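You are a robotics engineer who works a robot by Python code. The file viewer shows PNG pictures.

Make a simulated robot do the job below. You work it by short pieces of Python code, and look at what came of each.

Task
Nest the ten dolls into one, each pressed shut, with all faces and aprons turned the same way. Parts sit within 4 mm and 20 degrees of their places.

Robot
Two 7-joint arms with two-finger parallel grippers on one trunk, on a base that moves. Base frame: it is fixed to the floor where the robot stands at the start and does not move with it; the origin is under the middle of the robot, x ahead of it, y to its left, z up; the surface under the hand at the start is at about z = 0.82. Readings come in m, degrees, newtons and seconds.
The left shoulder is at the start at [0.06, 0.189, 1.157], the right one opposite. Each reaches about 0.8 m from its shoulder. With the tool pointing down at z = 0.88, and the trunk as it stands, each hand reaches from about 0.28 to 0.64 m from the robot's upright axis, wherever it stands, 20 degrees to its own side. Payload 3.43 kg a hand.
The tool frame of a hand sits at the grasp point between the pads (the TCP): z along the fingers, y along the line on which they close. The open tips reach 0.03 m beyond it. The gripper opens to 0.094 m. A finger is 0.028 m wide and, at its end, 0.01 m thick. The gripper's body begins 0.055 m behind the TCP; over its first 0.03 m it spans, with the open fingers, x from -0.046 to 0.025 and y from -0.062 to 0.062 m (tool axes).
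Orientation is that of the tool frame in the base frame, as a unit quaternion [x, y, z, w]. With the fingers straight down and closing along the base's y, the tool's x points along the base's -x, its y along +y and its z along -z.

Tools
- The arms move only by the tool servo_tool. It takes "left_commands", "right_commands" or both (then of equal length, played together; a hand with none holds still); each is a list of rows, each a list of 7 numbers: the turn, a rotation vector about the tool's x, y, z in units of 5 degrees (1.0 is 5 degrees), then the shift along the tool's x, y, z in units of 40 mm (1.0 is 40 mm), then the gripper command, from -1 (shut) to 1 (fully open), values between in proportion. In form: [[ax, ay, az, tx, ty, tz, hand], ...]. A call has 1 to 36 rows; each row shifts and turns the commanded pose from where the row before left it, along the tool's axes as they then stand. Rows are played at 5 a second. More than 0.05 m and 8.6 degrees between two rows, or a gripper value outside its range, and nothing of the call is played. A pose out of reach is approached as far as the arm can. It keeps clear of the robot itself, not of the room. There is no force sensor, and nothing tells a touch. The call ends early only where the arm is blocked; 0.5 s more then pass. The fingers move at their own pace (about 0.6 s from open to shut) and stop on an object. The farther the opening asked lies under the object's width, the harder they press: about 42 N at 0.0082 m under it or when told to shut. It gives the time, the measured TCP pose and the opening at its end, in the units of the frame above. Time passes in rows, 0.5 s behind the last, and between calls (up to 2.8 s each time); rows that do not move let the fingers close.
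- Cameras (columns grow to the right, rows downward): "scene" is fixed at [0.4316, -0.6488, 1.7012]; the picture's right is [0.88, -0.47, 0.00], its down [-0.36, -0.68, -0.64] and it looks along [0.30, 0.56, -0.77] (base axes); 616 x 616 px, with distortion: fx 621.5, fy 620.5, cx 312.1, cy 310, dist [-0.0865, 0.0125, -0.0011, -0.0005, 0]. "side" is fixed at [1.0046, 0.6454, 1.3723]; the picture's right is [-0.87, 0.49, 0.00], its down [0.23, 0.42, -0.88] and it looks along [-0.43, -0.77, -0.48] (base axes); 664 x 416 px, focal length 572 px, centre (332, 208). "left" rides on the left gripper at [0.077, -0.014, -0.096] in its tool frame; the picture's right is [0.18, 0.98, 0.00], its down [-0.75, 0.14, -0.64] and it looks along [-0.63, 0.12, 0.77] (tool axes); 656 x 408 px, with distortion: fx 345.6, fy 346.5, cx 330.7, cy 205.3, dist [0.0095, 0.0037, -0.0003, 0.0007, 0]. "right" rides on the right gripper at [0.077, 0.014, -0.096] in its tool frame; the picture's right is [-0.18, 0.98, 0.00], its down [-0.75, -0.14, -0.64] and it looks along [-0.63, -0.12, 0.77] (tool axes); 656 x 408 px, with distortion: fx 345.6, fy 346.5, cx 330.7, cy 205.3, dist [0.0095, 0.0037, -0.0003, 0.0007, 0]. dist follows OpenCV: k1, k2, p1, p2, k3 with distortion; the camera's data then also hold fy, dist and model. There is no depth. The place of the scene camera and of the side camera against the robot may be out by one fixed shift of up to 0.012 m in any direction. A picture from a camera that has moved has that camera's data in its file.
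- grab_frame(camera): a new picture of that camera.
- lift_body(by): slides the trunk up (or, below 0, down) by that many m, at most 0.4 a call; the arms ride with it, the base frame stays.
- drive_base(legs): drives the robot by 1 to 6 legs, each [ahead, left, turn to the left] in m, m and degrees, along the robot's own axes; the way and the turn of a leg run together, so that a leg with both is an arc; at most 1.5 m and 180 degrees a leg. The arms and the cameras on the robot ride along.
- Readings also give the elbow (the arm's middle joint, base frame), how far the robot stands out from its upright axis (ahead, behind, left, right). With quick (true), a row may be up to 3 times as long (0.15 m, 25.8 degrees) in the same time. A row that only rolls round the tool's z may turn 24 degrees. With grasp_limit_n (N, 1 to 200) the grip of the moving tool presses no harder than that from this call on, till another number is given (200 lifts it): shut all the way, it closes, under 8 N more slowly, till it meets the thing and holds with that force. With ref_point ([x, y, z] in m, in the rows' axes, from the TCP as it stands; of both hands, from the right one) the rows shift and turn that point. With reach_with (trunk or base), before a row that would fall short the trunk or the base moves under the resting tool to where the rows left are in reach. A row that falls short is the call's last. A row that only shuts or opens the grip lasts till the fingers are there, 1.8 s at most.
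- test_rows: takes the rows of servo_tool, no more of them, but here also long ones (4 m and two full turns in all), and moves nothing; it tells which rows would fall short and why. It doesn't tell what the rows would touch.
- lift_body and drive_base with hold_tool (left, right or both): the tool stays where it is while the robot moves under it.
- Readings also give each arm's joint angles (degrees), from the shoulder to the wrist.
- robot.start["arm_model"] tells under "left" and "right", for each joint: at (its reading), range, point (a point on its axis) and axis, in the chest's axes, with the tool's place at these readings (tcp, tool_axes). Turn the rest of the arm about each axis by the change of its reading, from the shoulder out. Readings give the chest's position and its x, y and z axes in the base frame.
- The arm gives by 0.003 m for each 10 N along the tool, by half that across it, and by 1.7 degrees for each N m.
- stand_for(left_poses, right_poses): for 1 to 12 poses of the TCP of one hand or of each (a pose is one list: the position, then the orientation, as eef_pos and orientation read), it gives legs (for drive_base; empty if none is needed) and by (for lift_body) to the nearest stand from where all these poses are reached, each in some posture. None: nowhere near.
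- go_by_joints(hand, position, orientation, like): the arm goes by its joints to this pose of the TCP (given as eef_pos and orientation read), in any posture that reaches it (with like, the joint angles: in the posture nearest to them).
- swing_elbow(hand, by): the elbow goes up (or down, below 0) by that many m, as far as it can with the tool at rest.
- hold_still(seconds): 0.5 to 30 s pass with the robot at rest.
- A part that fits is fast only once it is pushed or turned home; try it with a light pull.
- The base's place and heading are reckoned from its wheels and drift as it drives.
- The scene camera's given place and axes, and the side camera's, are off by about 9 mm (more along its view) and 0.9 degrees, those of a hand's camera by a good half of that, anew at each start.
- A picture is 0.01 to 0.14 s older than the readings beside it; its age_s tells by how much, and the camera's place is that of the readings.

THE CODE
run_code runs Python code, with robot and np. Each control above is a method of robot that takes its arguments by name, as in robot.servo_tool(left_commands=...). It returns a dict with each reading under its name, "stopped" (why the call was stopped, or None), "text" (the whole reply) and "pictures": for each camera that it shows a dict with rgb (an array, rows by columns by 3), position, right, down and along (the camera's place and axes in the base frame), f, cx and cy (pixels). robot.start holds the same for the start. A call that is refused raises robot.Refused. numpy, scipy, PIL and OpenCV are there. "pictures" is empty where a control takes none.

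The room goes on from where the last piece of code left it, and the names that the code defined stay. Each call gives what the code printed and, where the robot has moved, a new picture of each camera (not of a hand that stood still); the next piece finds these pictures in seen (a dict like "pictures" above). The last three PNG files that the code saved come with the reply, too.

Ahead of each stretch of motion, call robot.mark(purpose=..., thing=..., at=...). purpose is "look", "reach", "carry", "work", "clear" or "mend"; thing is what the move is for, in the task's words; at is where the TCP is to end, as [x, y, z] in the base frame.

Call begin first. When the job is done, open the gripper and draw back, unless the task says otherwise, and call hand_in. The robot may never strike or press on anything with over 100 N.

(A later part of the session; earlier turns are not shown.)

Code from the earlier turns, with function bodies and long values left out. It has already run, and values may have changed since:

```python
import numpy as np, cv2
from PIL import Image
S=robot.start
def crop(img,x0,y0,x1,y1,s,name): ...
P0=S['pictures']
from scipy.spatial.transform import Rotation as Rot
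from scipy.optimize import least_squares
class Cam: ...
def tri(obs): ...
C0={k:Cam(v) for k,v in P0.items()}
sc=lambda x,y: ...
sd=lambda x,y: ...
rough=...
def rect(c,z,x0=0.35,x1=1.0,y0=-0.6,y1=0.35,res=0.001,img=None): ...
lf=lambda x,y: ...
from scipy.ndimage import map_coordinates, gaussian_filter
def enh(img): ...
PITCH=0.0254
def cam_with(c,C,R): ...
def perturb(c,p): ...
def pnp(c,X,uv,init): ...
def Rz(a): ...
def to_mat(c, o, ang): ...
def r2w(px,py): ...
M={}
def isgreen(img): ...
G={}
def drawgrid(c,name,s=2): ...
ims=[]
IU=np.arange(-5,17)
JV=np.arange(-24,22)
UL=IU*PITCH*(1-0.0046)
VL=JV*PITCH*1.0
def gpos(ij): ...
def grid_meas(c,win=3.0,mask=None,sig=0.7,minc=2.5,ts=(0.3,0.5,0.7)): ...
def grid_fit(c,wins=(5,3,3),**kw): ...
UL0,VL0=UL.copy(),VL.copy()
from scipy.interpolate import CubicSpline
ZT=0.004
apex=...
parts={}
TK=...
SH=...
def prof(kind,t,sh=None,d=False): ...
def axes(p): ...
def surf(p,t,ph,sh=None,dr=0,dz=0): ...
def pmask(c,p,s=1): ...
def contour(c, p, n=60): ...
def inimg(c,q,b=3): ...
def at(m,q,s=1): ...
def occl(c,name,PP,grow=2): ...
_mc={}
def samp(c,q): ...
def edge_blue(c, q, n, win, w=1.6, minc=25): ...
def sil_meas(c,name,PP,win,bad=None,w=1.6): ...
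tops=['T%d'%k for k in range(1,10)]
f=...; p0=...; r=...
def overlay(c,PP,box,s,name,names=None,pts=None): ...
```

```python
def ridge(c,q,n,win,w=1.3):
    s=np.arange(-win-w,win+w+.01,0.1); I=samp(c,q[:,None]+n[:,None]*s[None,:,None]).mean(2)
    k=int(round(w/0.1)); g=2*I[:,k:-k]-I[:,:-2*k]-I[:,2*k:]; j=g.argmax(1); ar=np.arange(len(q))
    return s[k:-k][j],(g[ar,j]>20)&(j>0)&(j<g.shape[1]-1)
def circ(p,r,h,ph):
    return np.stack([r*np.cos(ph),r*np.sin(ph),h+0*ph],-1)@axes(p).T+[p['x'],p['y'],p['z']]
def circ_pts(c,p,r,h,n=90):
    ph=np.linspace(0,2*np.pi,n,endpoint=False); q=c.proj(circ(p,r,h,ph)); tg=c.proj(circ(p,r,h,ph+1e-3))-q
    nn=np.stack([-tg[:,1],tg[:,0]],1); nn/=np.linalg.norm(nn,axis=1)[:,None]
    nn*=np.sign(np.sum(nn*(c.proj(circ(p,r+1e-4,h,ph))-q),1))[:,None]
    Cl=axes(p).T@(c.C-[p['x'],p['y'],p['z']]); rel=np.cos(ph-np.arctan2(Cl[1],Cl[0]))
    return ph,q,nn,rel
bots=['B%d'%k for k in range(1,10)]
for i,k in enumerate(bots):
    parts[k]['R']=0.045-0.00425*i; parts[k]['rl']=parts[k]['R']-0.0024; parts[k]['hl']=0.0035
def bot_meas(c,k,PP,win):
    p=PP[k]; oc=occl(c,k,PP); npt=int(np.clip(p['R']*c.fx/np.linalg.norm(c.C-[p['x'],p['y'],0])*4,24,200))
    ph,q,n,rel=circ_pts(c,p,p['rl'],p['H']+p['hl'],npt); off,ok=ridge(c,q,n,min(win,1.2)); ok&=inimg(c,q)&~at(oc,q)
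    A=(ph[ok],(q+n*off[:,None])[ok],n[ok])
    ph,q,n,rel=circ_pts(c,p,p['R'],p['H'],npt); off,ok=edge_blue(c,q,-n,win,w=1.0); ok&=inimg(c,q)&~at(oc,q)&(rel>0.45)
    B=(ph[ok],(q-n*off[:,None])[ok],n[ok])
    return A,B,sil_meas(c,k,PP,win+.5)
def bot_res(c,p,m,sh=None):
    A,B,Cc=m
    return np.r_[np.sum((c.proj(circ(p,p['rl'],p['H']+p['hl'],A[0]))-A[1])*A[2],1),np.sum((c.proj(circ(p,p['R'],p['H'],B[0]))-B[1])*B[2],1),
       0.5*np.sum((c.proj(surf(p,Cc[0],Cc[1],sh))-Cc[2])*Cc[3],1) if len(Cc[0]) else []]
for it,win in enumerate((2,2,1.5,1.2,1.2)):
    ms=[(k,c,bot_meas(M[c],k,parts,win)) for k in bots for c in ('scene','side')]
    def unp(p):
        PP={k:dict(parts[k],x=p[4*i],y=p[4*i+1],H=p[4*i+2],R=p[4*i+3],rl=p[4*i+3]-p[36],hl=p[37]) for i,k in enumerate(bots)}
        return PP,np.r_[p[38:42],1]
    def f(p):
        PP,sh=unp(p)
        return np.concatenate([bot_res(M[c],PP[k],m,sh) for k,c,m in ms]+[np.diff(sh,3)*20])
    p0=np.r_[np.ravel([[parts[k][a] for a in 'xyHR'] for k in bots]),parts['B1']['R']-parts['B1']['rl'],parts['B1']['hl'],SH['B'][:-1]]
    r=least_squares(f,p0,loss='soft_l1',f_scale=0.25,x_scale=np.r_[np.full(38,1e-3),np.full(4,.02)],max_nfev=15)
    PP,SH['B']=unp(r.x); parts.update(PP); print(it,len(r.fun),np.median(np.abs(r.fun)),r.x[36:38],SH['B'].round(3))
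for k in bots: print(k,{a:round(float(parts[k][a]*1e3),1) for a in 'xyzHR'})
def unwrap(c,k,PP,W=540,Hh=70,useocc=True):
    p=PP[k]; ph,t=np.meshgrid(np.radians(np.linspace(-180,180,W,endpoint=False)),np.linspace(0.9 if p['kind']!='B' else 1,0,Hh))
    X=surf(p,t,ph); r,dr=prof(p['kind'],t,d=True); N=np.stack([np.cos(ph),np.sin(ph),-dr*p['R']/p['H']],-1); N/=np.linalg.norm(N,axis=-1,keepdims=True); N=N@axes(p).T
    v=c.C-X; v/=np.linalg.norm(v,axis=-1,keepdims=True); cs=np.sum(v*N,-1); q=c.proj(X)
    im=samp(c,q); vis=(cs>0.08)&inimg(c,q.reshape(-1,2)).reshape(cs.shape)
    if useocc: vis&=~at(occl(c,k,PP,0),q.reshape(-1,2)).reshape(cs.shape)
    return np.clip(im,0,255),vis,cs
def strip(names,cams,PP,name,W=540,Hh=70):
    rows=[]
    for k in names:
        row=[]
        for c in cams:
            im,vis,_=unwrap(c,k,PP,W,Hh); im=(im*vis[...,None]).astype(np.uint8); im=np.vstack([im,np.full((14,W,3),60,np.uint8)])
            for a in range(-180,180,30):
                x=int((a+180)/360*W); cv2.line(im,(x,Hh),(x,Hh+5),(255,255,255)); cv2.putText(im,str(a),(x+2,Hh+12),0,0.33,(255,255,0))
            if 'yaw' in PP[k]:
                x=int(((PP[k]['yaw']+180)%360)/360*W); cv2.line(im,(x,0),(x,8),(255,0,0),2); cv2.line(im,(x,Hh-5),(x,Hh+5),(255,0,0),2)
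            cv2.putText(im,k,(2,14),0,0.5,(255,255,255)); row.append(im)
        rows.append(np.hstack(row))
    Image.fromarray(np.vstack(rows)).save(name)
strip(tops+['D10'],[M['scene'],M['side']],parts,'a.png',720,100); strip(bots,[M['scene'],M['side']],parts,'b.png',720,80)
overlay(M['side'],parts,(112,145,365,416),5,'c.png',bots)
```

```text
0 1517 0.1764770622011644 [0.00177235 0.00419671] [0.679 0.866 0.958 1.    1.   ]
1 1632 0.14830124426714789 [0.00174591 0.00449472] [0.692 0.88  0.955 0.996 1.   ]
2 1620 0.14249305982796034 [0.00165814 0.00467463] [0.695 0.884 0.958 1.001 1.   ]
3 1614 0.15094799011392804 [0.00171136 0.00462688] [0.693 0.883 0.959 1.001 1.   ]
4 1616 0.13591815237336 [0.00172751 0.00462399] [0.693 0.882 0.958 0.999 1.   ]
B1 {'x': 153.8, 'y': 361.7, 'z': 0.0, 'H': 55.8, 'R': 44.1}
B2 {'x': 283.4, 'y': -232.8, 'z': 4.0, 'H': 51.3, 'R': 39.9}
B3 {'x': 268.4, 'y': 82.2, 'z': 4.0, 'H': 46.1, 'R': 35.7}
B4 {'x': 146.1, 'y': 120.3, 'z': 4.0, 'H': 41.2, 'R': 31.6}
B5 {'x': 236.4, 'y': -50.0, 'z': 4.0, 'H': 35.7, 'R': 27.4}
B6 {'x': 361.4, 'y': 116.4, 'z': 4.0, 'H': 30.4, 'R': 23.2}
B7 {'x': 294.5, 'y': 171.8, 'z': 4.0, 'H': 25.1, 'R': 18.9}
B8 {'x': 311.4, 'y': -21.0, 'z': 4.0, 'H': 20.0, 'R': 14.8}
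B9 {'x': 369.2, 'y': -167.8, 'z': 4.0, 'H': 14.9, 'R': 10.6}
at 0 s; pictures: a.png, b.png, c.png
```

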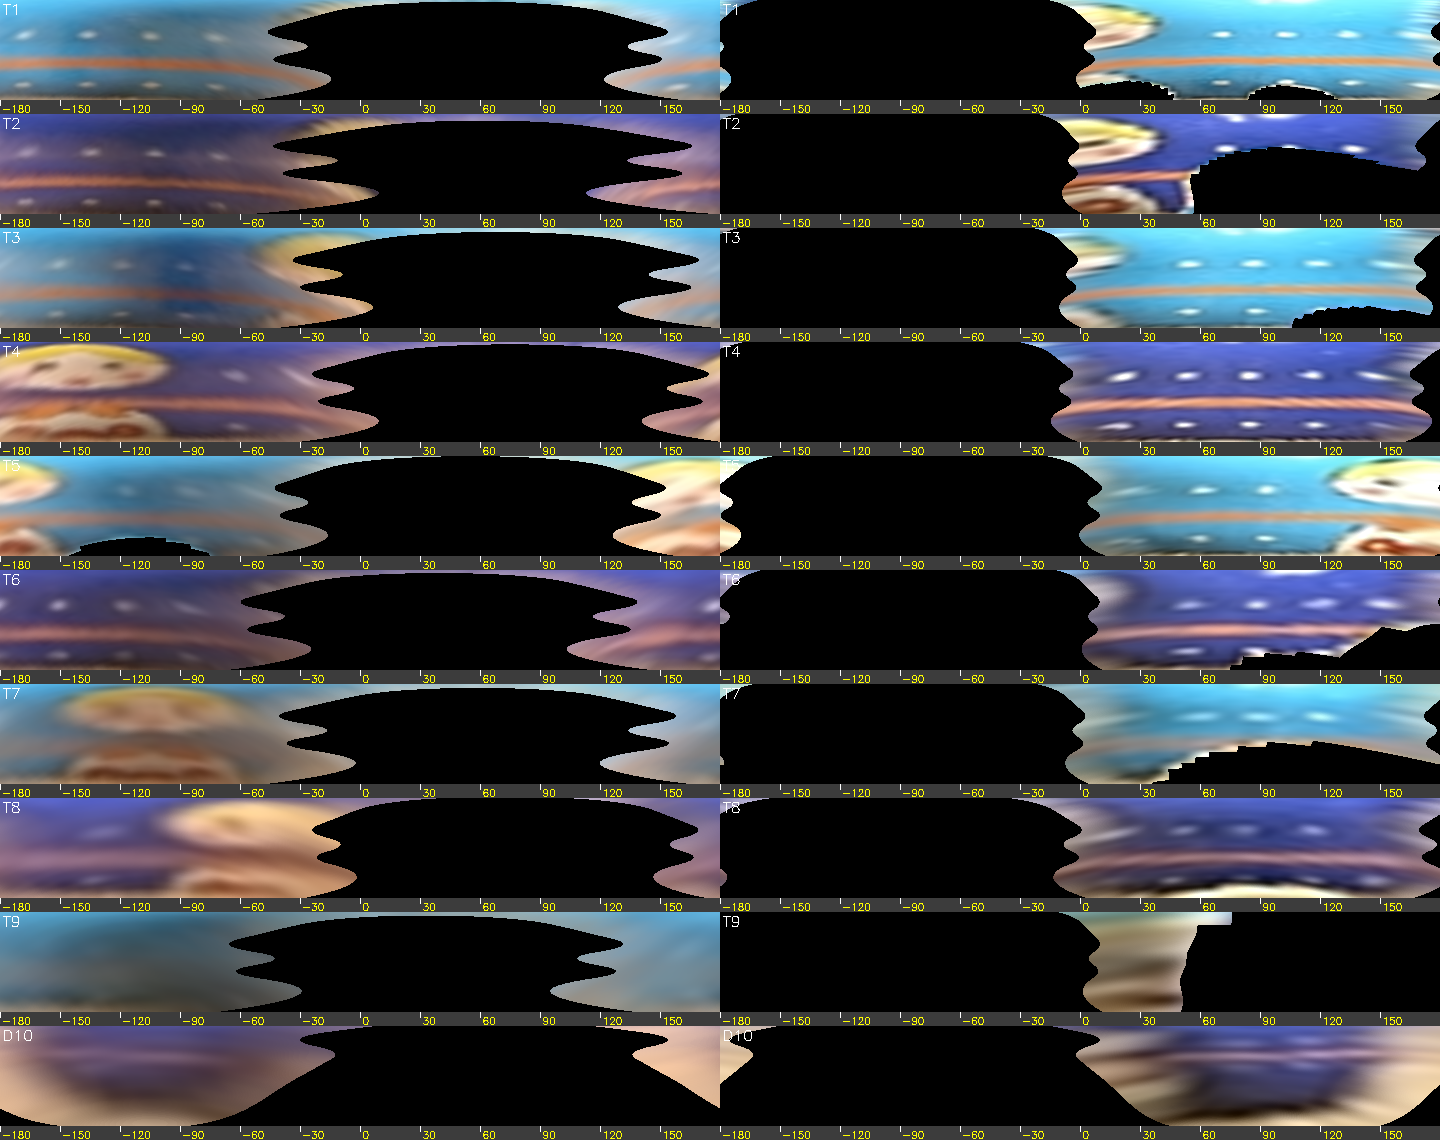

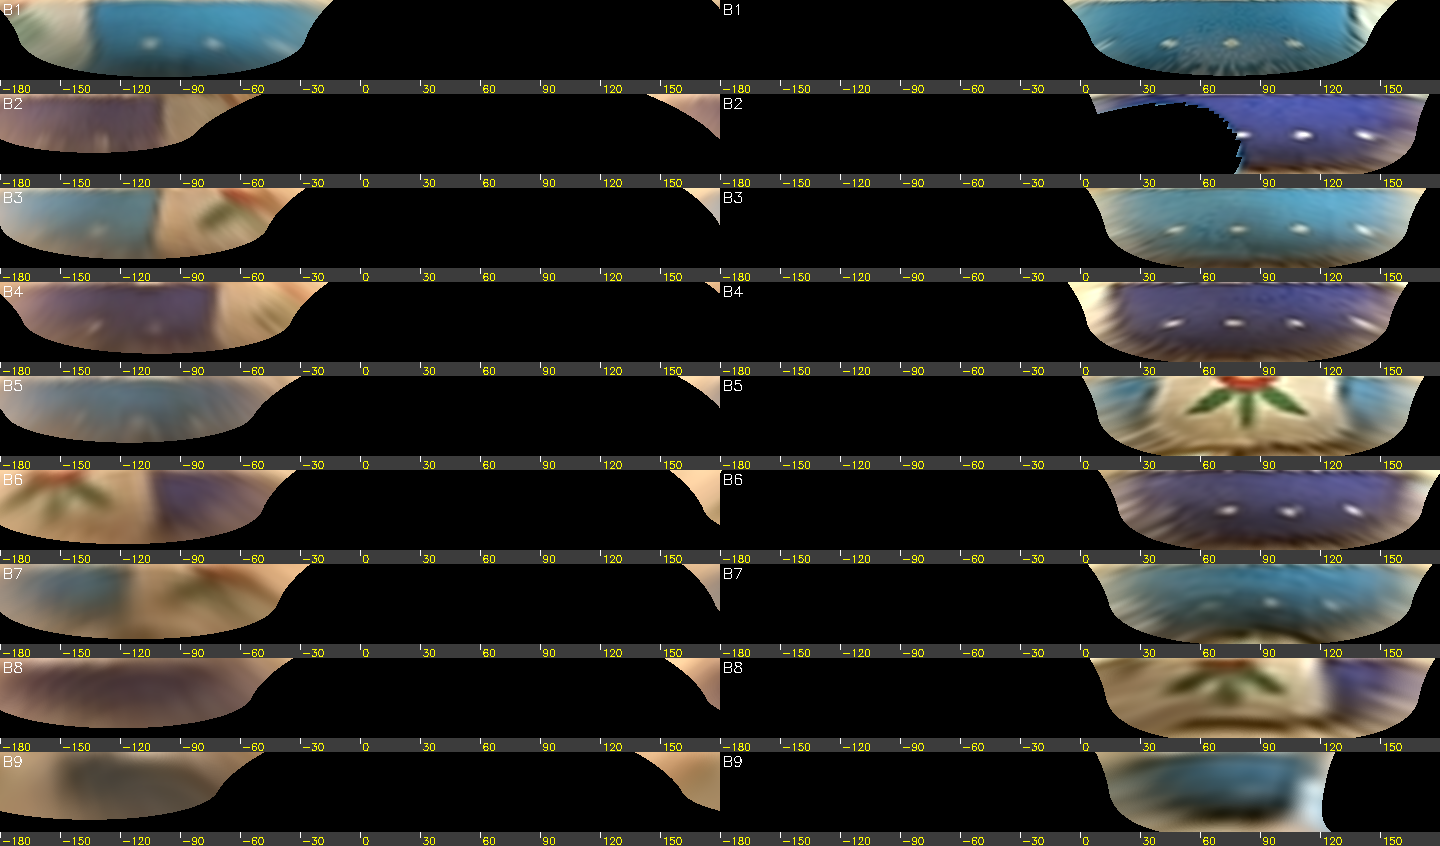

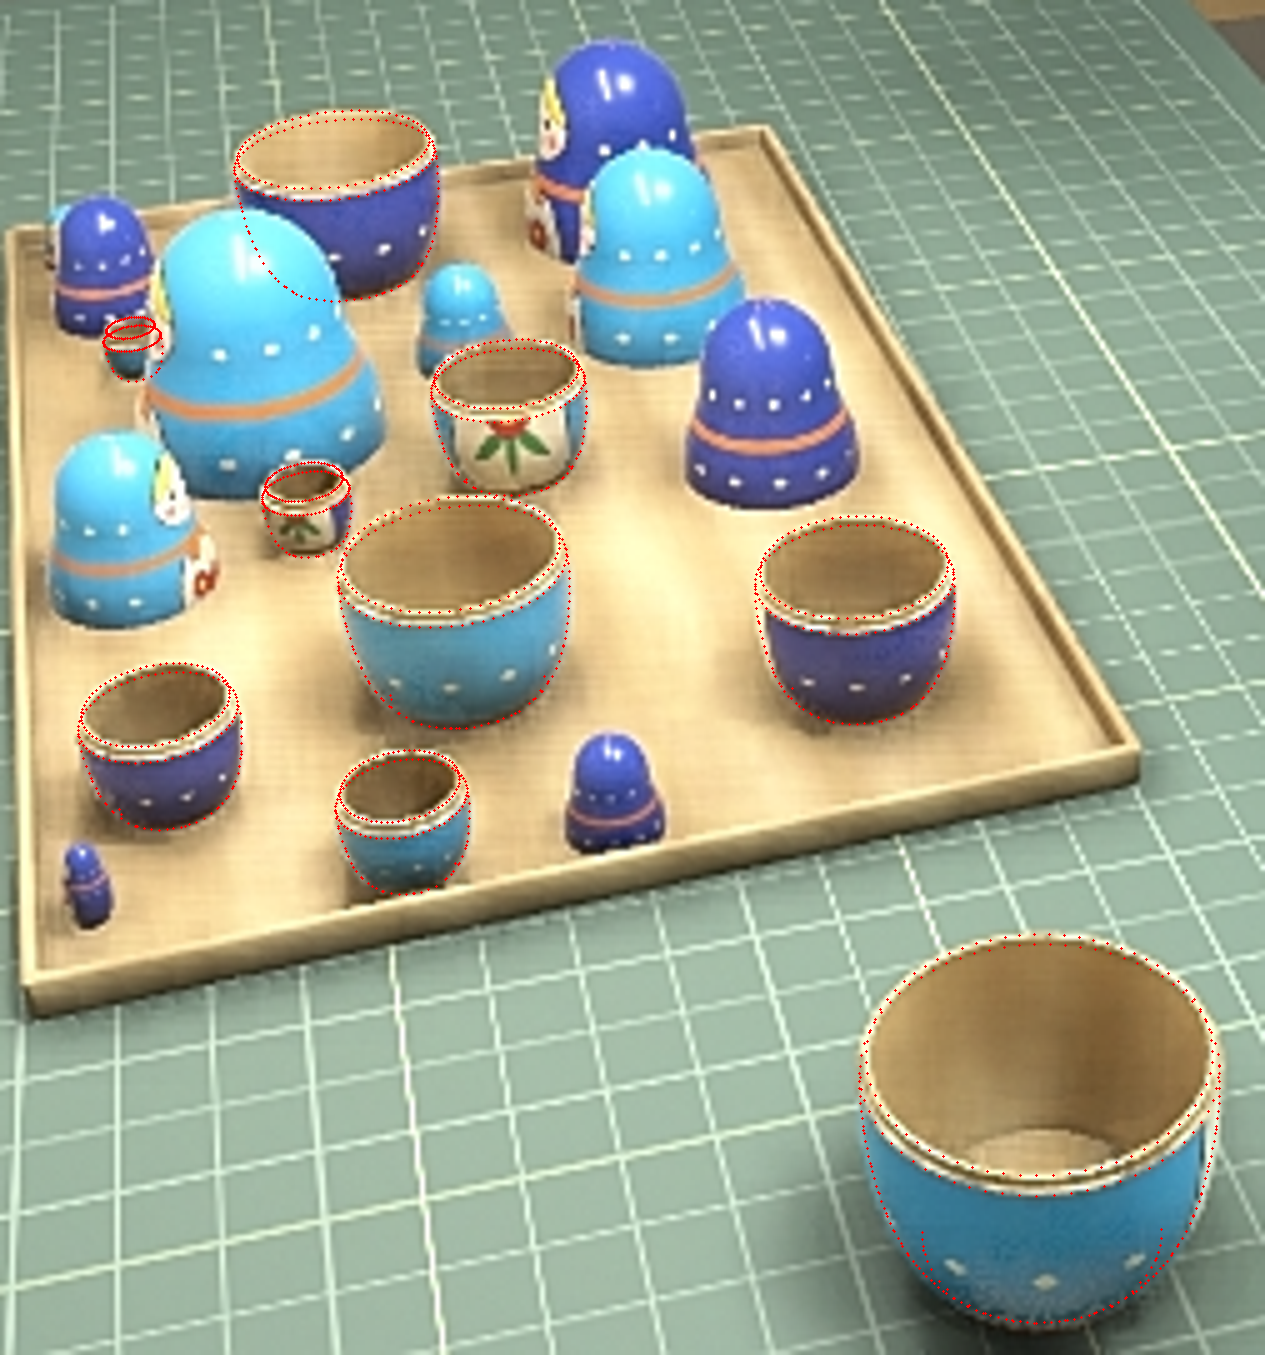

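```python
yaw0=dict(T1=-1,T2=1,T3=-17,T4=-142,T5=168,T6=-16,T7=-105,T8=-52,T9=0,D10=0,B1=-178.5,B2=-54,B3=-54,B4=-26,B5=83,B6=-153,B7=-70,B8=74,B9=164)
for k in parts: parts[k]['yaw']=yaw0[k]
wrap=lambda a:(np.asarray(a)+180)%360-180
_sil=sil_meas
def sil_meas(c,name,PP,win,bad=None,w=1.6):
    T,PH,q,n=_sil(c,name,PP,win,bad,w); p=PP[name]; d=np.abs(wrap(np.degrees(PH)-p['yaw']))
    ok=(d>58)|((T>0.93)&(p['kind']!='B'))
    if p['kind']=='T': ok&=np.abs(T-0.36)>0.05
    return T[ok],PH[ok],q[ok],n[ok]
ZT=0.0047
for k in parts:
    if k!='B1':
        if k[0]=='B': parts[k]['H']+=parts[k]['z']-ZT
        parts[k]['z']=ZT
SH['T']=np.array([1,.975,.9,.81,.75,.735,.667,.498,0])
for it,win in enumerate((2,1.5,1.5,1.2)):
    ms=[(k,c,sil_meas(M[c],k,parts,win,w=2.5 if c=='right' else 1.6)) for k in tops for c in M if not (c=='right' and k not in('T2','T3','T4')) and not (c=='side' and k in('T9',))]
    def unp(p):
        PP={k:dict(parts[k],x=p[2*i],y=p[2*i+1],H=p[18]-i*p[19],R=parts['B%d'%(i+1)]['R']+p[20]) for i,k in enumerate(tops)}
        return PP,np.r_[1,p[21:28],0]
    def f(p):
        PP,sh=unp(p)
        return np.concatenate([np.sum((M[c].proj(surf(PP[k],m[0],m[1],sh))-m[2])*m[3],1) for k,c,m in ms if len(m[0])]+[[(sh[1]-.975)*300]])
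    p0=np.r_[np.ravel([[parts[k][a] for a in 'xy'] for k in tops]),.092,.0085,0,SH['T'][1:-1]]
    r=least_squares(f,p0,loss='soft_l1',f_scale=0.25,x_scale=np.r_[np.full(21,1e-3),np.full(7,.02)],max_nfev=15)
    PP,SH['T']=unp(r.x); parts.update(PP); print(it,len(r.fun),np.median(np.abs(r.fun)),r.x[18:21],SH['T'].round(3))
for k in tops: print(k,{a:round(float(parts[k][a]*1e3),1) for a in 'xyzHR'})
# room in the mat frame
for nm,c,uvs in [('front edge','scene',[(102,197),(138,610)]),('front edge','side',[(331,124),(575,412)]),('back','scene',[(375,150),(590,560)]),('back','side',[(99,146),(65,410)])]:
    print(nm,c,[M[c].onz(uv,0).round(3)[:2] for uv in uvs])
print('side table legs',M['side'].onz((492,303),-0.825).round(3),M['side'].onz((446,254),-0.825).round(3),'cabinet',M['scene'].onz((150,176),-0.825).round(3))
O=np.array([0.516,-0.133,0.825]); ANG=-11.7
m2b=lambda X:Rz(ANG)@np.array(X,float)+O
b2m=lambda X:Rz(ANG).T@(np.array(X,float)-O)
def qdown(yaw): return list(Rot.from_matrix(Rz(yaw)@np.diag([-1.,1,-1])).as_quat())
for hand in ('right','left'):
  for u in (0.2,0.25,0.3,0.33,0.36,0.39):
    r=robot.stand_for(**{hand+'_poses':[list(m2b([u,0,0.06]))+qdown(0)]})
    if r['legs']:
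        l=np.array(r['legs']); print(hand,u,r['legs'],r['by'],b2m([l[0,0],l[0,1],0]).round(3)[:2])
    else: print(hand,u,r['legs'])
```

```text
0 922 0.199679751018489 [9.22025853e-02 8.52615159e-03 4.98802214e-05] [1.    0.956 0.847 0.774 0.748 0.733 0.659 0.464 0.   ]
1 927 0.19044705805946957 [ 9.26155187e-02  8.56408459e-03 -3.89530982e-05] [1.    0.951 0.85  0.781 0.744 0.731 0.654 0.447 0.   ]
2 928 0.1788955482460497 [ 9.26864523e-02  8.55917296e-03 -4.41603997e-05] [1.    0.951 0.85  0.78  0.746 0.731 0.654 0.444 0.   ]
3 920 0.18866672227185577 [ 9.26894907e-02  8.55838190e-03 -7.48912346e-06] [1.    0.951 0.849 0.779 0.745 0.731 0.653 0.442 0.   ]
T1 {'x': 323.5, 'y': -98.0, 'z': 4.7, 'H': 92.7, 'R': 44.1}
T2 {'x': 168.4, 'y': -239.9, 'z': 4.7, 'H': 84.1, 'R': 39.9}
T3 {'x': 167.9, 'y': -145.2, 'z': 4.7, 'H': 75.6, 'R': 35.7}
T4 {'x': 145.9, 'y': -24.0, 'z': 4.7, 'H': 67.0, 'R': 31.6}
T5 {'x': 371.5, 'y': -9.5, 'z': 4.7, 'H': 58.5, 'R': 27.3}
T6 {'x': 377.8, 'y': -222.3, 'z': 4.7, 'H': 49.9, 'R': 23.2}
T7 {'x': 245.4, 'y': -137.7, 'z': 4.7, 'H': 41.3, 'R': 18.9}
T8 {'x': 233.5, 'y': 172.6, 'z': 4.7, 'H': 32.8, 'R': 14.8}
T9 {'x': 394.1, 'y': -274.1, 'z': 4.7, 'H': 24.2, 'R': 10.6}
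front edge scene [array([-0.148,  0.581]), array([-0.153, -0.271])]
front edge side [array([-0.153, -0.591]), array([-0.134,  0.487])]
back scene [array([0.469, 0.582]), array([ 0.457, -0.374])]
back side [array([ 0.464, -0.607]), array([0.461, 0.3  ])]
side table legs [-0.828 -0.653 -0.825] [-0.82  -1.025 -0.825] cabinet [-0.091  1.713 -0.825]
right 0.2 [[0.075, 0.0, 0.0], [0.0, 0.0, 60.0]] 0.0 [-0.459  0.041]
right 0.25 [[0.075, -0.075, 0.0], [0.0, 0.0, 60.0]] 0.0 [-0.444 -0.033]
right 0.3 [[0.075, -0.075, 0.0], [0.0, 0.0, 60.0]] 0.0 [-0.444 -0.033]
right 0.33 None
right 0.36 None
right 0.39 None
left 0.2 [[0.075, 0.0, 0.0], [0.0, 0.0, -90.0]] 0.0 [-0.459  0.041]
left 0.25 [[0.15, 0.075, 0.0], [0.0, 0.0, -90.0]] 0.0 [-0.401  0.129]
left 0.3 [[0.15, 0.075, 0.0], [0.0, 0.0, -90.0]] 0.0 [-0.401  0.129]
left 0.33 [[0.15, 0.075, 0.0], [0.0, 0.0, -90.0]] 0.0 [-0.401  0.129]
left 0.36 None
left 0.39 None
at 0 s; pictures: scene, side
```

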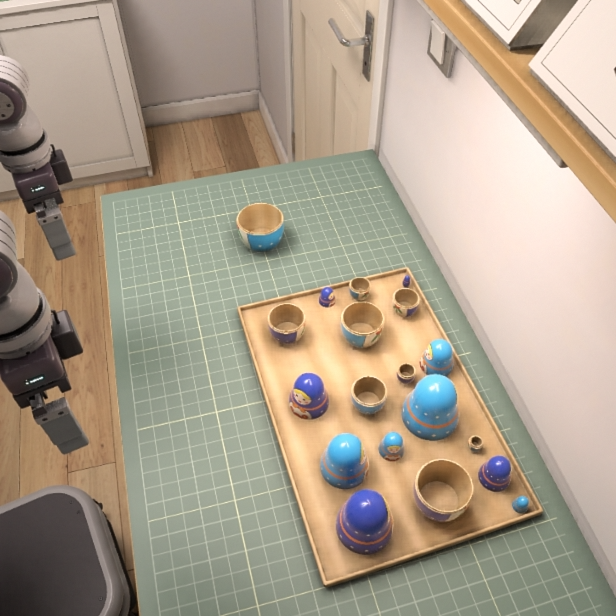

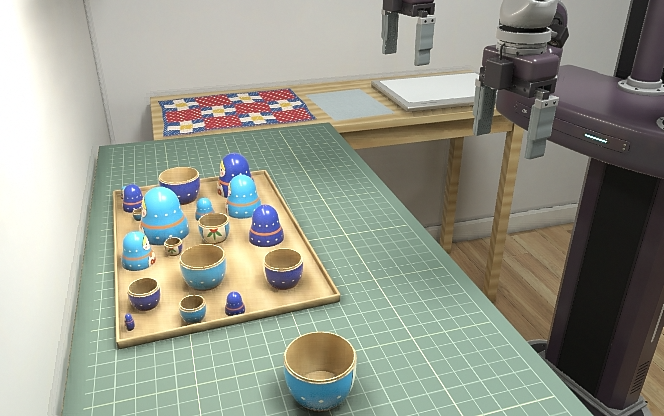

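```python
def zoom(c,box,s,gam=1.0):
    x0,y0,x1,y1=box; im=c.img[y0:y1,x0:x1]
    if gam!=1: im=(255*(im/255.)**gam).astype(np.uint8)
    return np.array(Image.fromarray(im).resize(((x1-x0)*s,(y1-y0)*s),Image.BICUBIC))
def hs(l,ax=1):
    m=max(i.shape[1-ax] for i in l)
    l=[np.pad(i,((0,m-i.shape[0]),(0,0),(0,0)) if ax==1 else ((0,0),(0,m-i.shape[1]),(0,0))) for i in l]
    return np.concatenate(l,ax)
def save(im,n): Image.fromarray(im).save(n)
def toolT(r,h='right'):
    return Rot.from_quat(r[h+'_orientation']).as_matrix(),np.array(r[h+'_eef_pos'])
def finger_lines(op=0.094):
    L=[]
    for s in (1,-1):
        yi=s*op/2; yo=s*(op/2+0.01)
        P=[(-.014,yi,.03),(.014,yi,.03),(.014,yo,.03),(-.014,yo,.03)]
        for a in range(4):
            L.append((P[a],P[(a+1)%4])); L.append((P[a],P[a][:2]+(-0.04,)))
    return np.array(L)
def drawL(im,c,L,box,s,col=(255,0,0)):
    for a,b in L:
        q=(c.proj(np.array([a,b]))+.5-box[:2])*s
        cv2.line(im,tuple(q[0].astype(int).tolist()),tuple(q[1].astype(int).tolist()),col,1,cv2.LINE_AA)
def view_f(c,h,box,s,draw=True):
    R,p=toolT(S,h); L=finger_lines()@R.T+p; L=(L-O)@Rz(ANG)
    im=zoom(c,box,s,0.8)
    if draw: drawL(im,c,L,np.array(box),s)
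    return im
save(hs([hs([view_f(M['side'],'left',(465,80,565,165),8),view_f(M['side'],'right',(375,0,445,85),8)]),hs([view_f(M['scene'],'left',(20,190,95,270),8),view_f(M['scene'],'right',(15,380,105,460),8)])],0),'a.png')
save(hs([hs([zoom(M['side'],(118,305,142,337),16),zoom(M['scene'],(395,267,419,295),16),zoom(M['scene'],(507,490,535,519),16)]),hs([zoom(M['side'],(115,180,150,225),12),zoom(M['scene'],(463,429,489,457),16),zoom(M['right'],(240,298,320,330),6)])],0),'b.png')
```

```text
at 0 s; pictures: a.png, b.png
```

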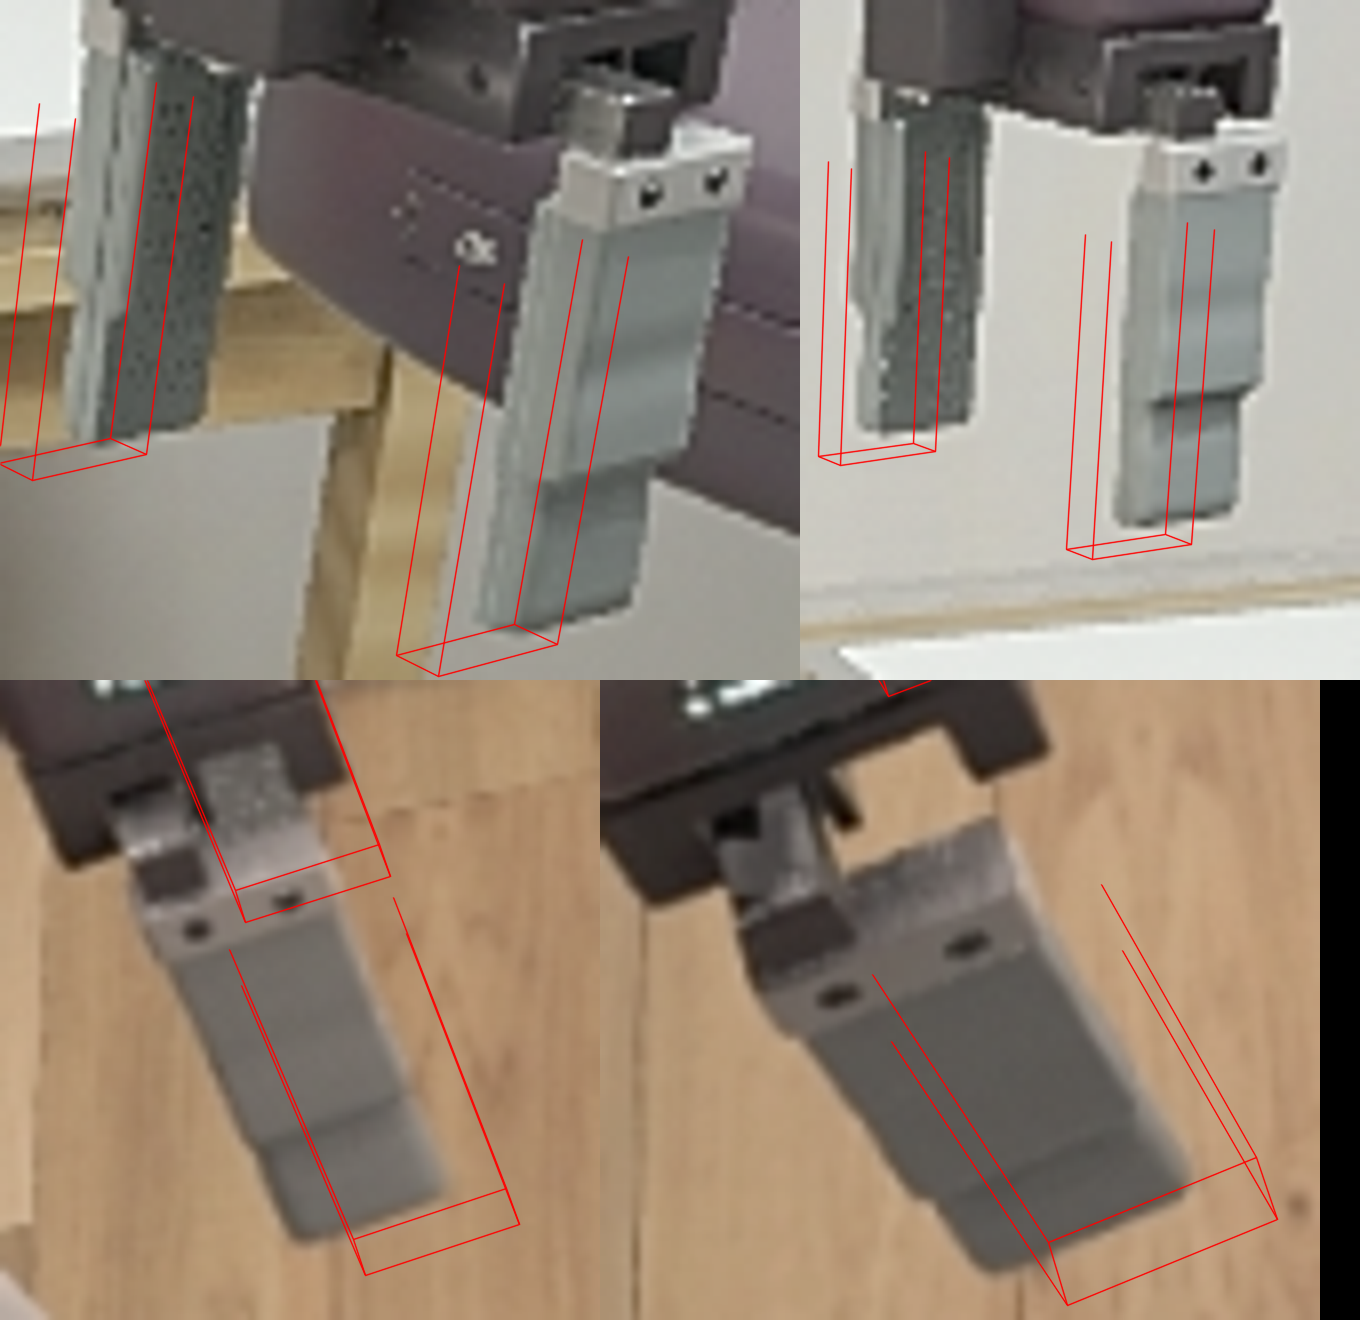

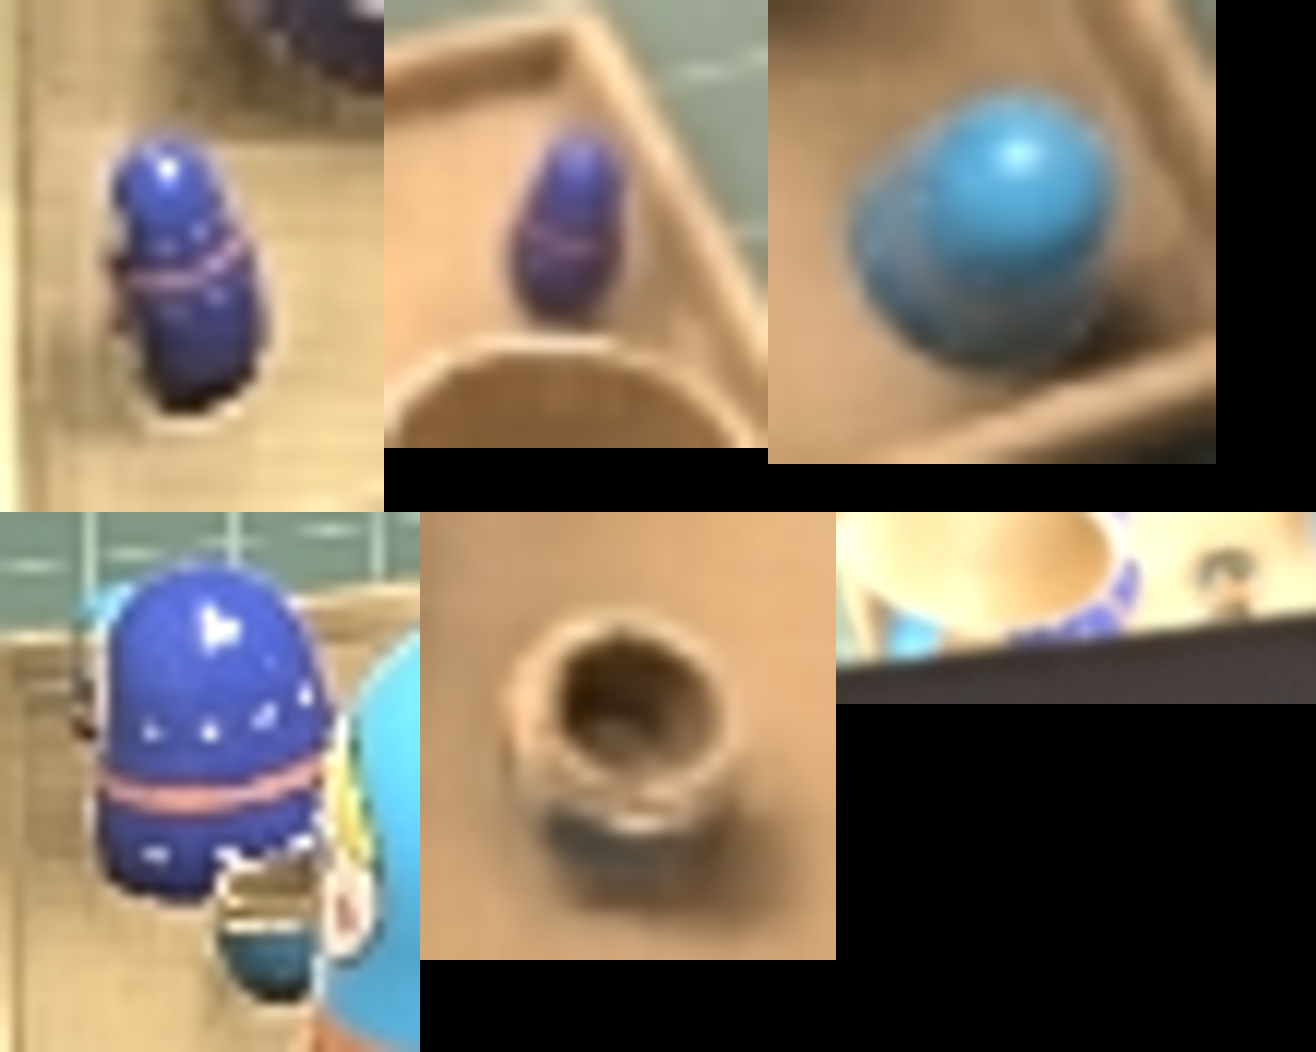

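```python
def px(p,box,s,off=(0,0)): return (np.array(p,float)-off)/s+box-.5
obs=[('side','left',(-.014,-.047,.03),px((100,443),(465,80),8)),('side','left',(.014,-.047,.03),px((207,424),(465,80),8)),
('side','left',(-.014,.057,.03),px((520,633),(465,80),8)),('side','left',(.014,.057,.03),px((638,603),(465,80),8)),('side','left',(-.014,.047,.03),px((478,612),(465,80),8)),
('side','right',(-.014,-.047,.03),px((882,436),(375,0),8,(800,0))),('side','right',(.014,-.047,.03),px((973,423),(375,0),8,(800,0))),
('side','right',(-.014,.057,.03),px((1143,528),(375,0),8,(800,0))),('side','right',(.014,.057,.03),px((1239,513),(375,0),8,(800,0))),('side','right',(-.014,.047,.03),px((1115,519),(375,0),8,(800,0))),
('scene','left',(.014,-.057,.03),px((296,1248),(20,190),8,(0,680))),('scene','left',(-.014,-.057,.03),px((450,1196),(20,190),8,(0,680))),
('scene','right',(.014,-.057,.03),px((985,1279),(15,380),8,(600,680))),('scene','right',(-.014,-.057,.03),px((1196,1192),(15,380),8,(600,680)))]
def f(p):
    o=[]
    for c,h,X,q in obs:
        R,t=toolT(S,h); Xb=R@np.array(X)+t; o.append(M[c].proj(Rz(p[3]).T@(Xb-p[:3])/p[4])-q)
    return np.ravel(o)
r=least_squares(f,[.52,-.13,.82,-11.7,1]); print(r.x,r.fun.round(1)); J=r.jac; print(np.sqrt(np.diag(np.linalg.inv(J.T@J)))*0.4)
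O=r.x[:3]; ANG=r.x[3]; SC=r.x[4]
m2b=lambda X:(np.array(X,float)*SC)@Rz(ANG).T+O
b2m=lambda X:((np.array(X,float)-O)@Rz(ANG))/SC
def camb(c): return cam_with(c,m2b(c.C),c.R@Rz(ANG).T)
for k in M:
    c=camb(M[k]); print(k,(c.C-C0[k].C).round(4),np.degrees(Rot.from_matrix(c.R.T@C0[k].R).as_rotvec()).round(2))
cs=camb(M['scene']); cd=camb(M['side'])
ims=[]
for z in (0.15,0.2,0.25,0.3):
    im=rect(cs,z,x0=-0.05,x1=0.35,y0=-0.3,y1=0.3,res=0.001); 
    for y in np.arange(-.3,.31,.05): cv2.line(im,(int((0.3-y)*1000),0),(int((0.3-y)*1000),400),(255,0,0) if abs(y)<.01 else (0,255,255),1)
    for x in np.arange(0,.31,.05): cv2.line(im,(0,int((0.35-x)*1000)),(600,int((0.35-x)*1000)),(0,255,255),1)
    cv2.putText(im,str(z),(5,20),0,.7,(255,255,255)); ims.append(im)
save(hs([hs(ims[:2]),hs(ims[2:])],0),'a.png')
for z in (0.15,0.2,0.25,0.3): print(z,[cd.onz(px(p,(500,310),6),z).round(3)[:2] for p in [(160,190),(220,175),(280,183),(262,210)]])
```

```text
[  0.52457927  -0.13895372   0.81837475 -12.12783419   0.99796109] [-0.1  0.2  0.6 -0.6 -0.2  0.5 -0.3  0.3 -0.5  0.6 -0.4 -0.1  0.1 -0.1
 -0.7 -0.1 -0.3 -0.1 -0.5 -0.1 -0.8  0.  -0.6 -0.1 -0.3 -0.1 -0.2 -0.3]
[0.00030699 0.00024927 0.00032354 0.05688226 0.00126087]
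scene [-0.0039 -0.0002 -0.0172] [-0.54  0.05  0.35]
side [-0.0067  0.0092 -0.0072] [-0.33  0.2  -0.09]
right [ 0.0115 -0.0058 -0.0138] [ 0.14  0.12 -0.69]
0.15 [array([-0.216, -0.261]), array([-0.253, -0.254]), array([-0.275, -0.234]), array([-0.251, -0.224])]
0.2 [array([-0.166, -0.223]), array([-0.201, -0.217]), array([-0.223, -0.197]), array([-0.2  , -0.188])]
0.25 [array([-0.116, -0.186]), array([-0.15 , -0.179]), array([-0.171, -0.161]), array([-0.148, -0.151])]
0.3 [array([-0.066, -0.148]), array([-0.098, -0.142]), array([-0.118, -0.124]), array([-0.097, -0.115])]
at 0 s; pictures: a.png
```

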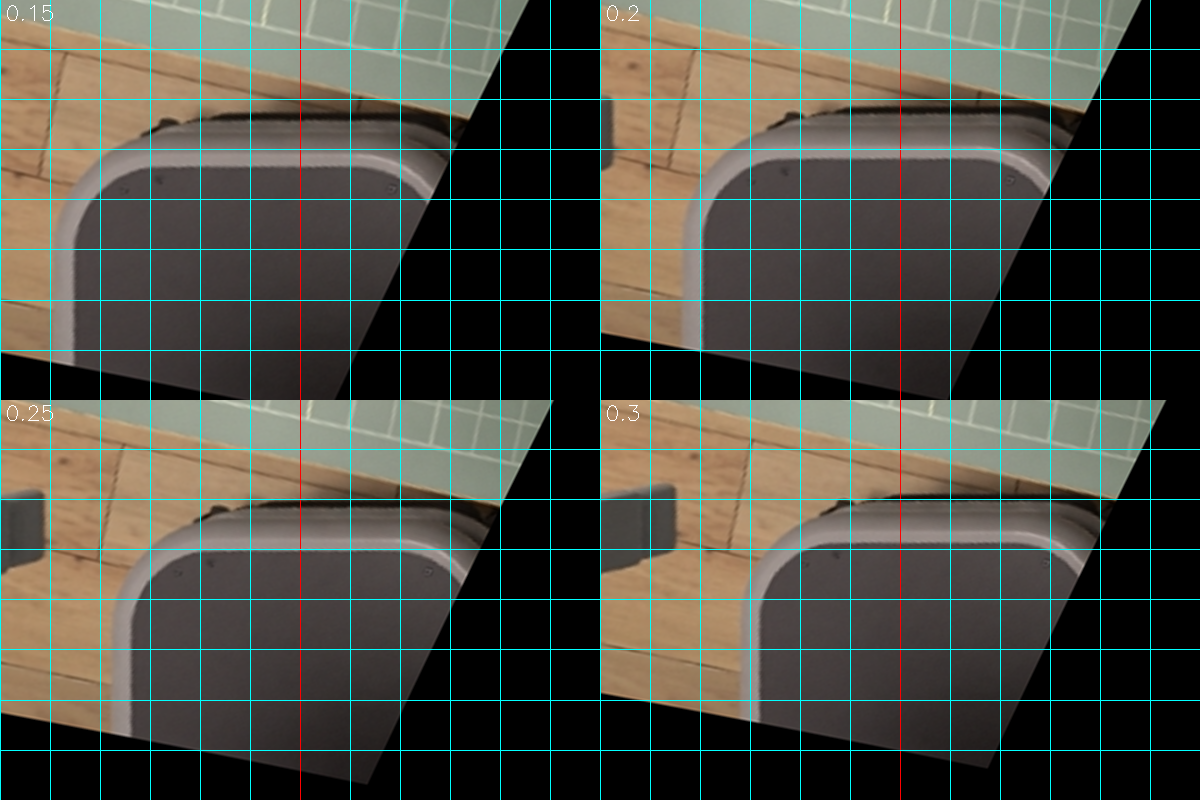

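```python
Rt,pt=toolT(S)
def cam_tool(c,Rt,pt): return cam_with(c,Rt.T@(c.C-pt),c.R@Rt)
HN=cam_tool(C0['right'],Rt,pt); print(HN.C,HN.R)
HG=cam_tool(camb(M['right']),Rt,pt); print(HG.C,HG.R)
tips=np.array([(.014,-.047,.03),(-.014,-.047,.03),(.014,.047,.03),(-.014,.047,.03)]); tq=np.array([(403,283),(461,392),(942,181),(935,320)])/2-.25
print('nom',(HN.proj(tips)-tq).round(1).tolist()); print('grid',(HG.proj(tips)-tq).round(1).tolist())
# focal length free?
for k in M:
    I,q,n=G[k]; X=gpos(I)
    def f(p):
        c=perturb(M[k],p); c.fx=c.fx*(1+p[6]); c.fy=c.fy*(1+p[6]); c.cx+=p[7]*1e2; c.cy+=p[8]*1e2
        return np.r_[np.sum((c.proj(X)-q)*n,1),p[7:]*10]
    r=least_squares(f,np.zeros(9),loss='soft_l1',f_scale=.2); print(k,r.x.round(4),np.median(np.abs(r.fun)))
im=zoom(HN,(0,0,656,408),2); drawL(im,HN,finger_lines(),np.array([0,0]),2); drawL(im,HG,finger_lines(),np.array([0,0]),2,(0,0,255)); save(im,'a.png')
# wall shelf sight line
for uv in [(420,0),(520,108),(616,205),(565,167),(445,75)]:
    v=M['scene'].ray(uv); print(uv,[(u,(M['scene'].C+v*(u-M['scene'].C[0])/v[0]).round(2)[1:].tolist()) for u in (0.25,0.3,0.35,0.47)])
AM=S['arm_model']['right']; Q0=np.array(AM['at']); JP=np.array(AM['point']); JA=np.array(AM['axis']); JA/=np.linalg.norm(JA,axis=1)[:,None]; JR=np.array(AM['range'])
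def fk(q,allp=False):
    R=np.eye(3); t=np.zeros(3); ps=[]; ax=[]
    for i in range(7):
        ps.append(R@JP[i]+t); ax.append(R@JA[i])
        Ri=Rot.from_rotvec(JA[i]*np.radians(q[i]-Q0[i])).as_matrix(); t=t+R@(JP[i]-Ri@JP[i]); R=R@Ri
    o=(R@np.array(AM['tool_axes']).T,R@np.array(AM['tcp'])+t)
    return o+(np.array(ps),np.array(ax)) if allp else o
def ik(Rg,pg,q0,margin=1.0):
    def f(q):
        R,p=fk(q); return np.r_[(p-pg)*1e3,Rot.from_matrix(R@Rg.T).as_rotvec()*300,(q-q0)*1e-3]
    r=least_squares(f,np.clip(q0,JR[:,0]+margin+.01,JR[:,1]-margin-.01),bounds=(JR[:,0]+margin,JR[:,1]-margin),max_nfev=60)
    return r.x,np.linalg.norm(r.fun[:6])
print(fk(np.array(S['right_joint angles']))[1]+S['chest position'],pt)
```

```text
[ 0.07816106  0.01705097 -0.09731009] [[-0.18506189  0.98272423  0.00227541]
 [-0.75194754 -0.14011164 -0.64416119]
 [-0.632714   -0.12092067  0.76488639]]
[ 0.06669093  0.01122658 -0.08358513] [[-1.96877976e-01  9.80427970e-01  2.39645978e-04]
 [-7.51579921e-01 -1.50766443e-01 -6.42181518e-01]
 [-6.29576592e-01 -1.26611511e-01  7.66552569e-01]]
nom [[8.9, 5.0], [4.0, 1.6], [-32.8, 16.9], [-30.1, 7.0]]
grid [[2.9, -2.7], [2.5, 1.1], [-3.7, -1.4], [-4.1, -0.5]]
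scene [-0.0001 -0.0002  0.0001 -0.0001  0.0002  0.0001  0.0003 -0.0013  0.0015] 0.06387911509821355
side [-0.     -0.     -0.     -0.     -0.0001  0.0002 -0.     -0.0012 -0.    ] 0.04048406801685911
right [-0.0002 -0.0003  0.0001 -0.     -0.0006 -0.0001  0.0004 -0.0028  0.0013] 0.049488859028573445
(420, 0) [(0.25, [-0.02, 0.63]), (0.3, [0.09, 0.58]), (0.35, [0.19, 0.53]), (0.47, [0.45, 0.4])]
(520, 108) [(0.25, [-0.2, 0.63]), (0.3, [-0.13, 0.58]), (0.35, [-0.06, 0.53]), (0.47, [0.1, 0.41])]
(616, 205) [(0.25, [-0.31, 0.64]), (0.3, [-0.27, 0.59]), (0.35, [-0.22, 0.54]), (0.47, [-0.12, 0.43])]
(565, 167) [(0.25, [-0.26, 0.63]), (0.3, [-0.21, 0.58]), (0.35, [-0.15, 0.53]), (0.47, [-0.02, 0.4])]
(445, 75) [(0.25, [-0.09, 0.59]), (0.3, [0.01, 0.53]), (0.35, [0.1, 0.48]), (0.47, [0.32, 0.34])]
[ 0.3441789  -0.22651029  1.14087819] [ 0.3464 -0.2278  1.1379]
at 0 s; pictures: a.png
```

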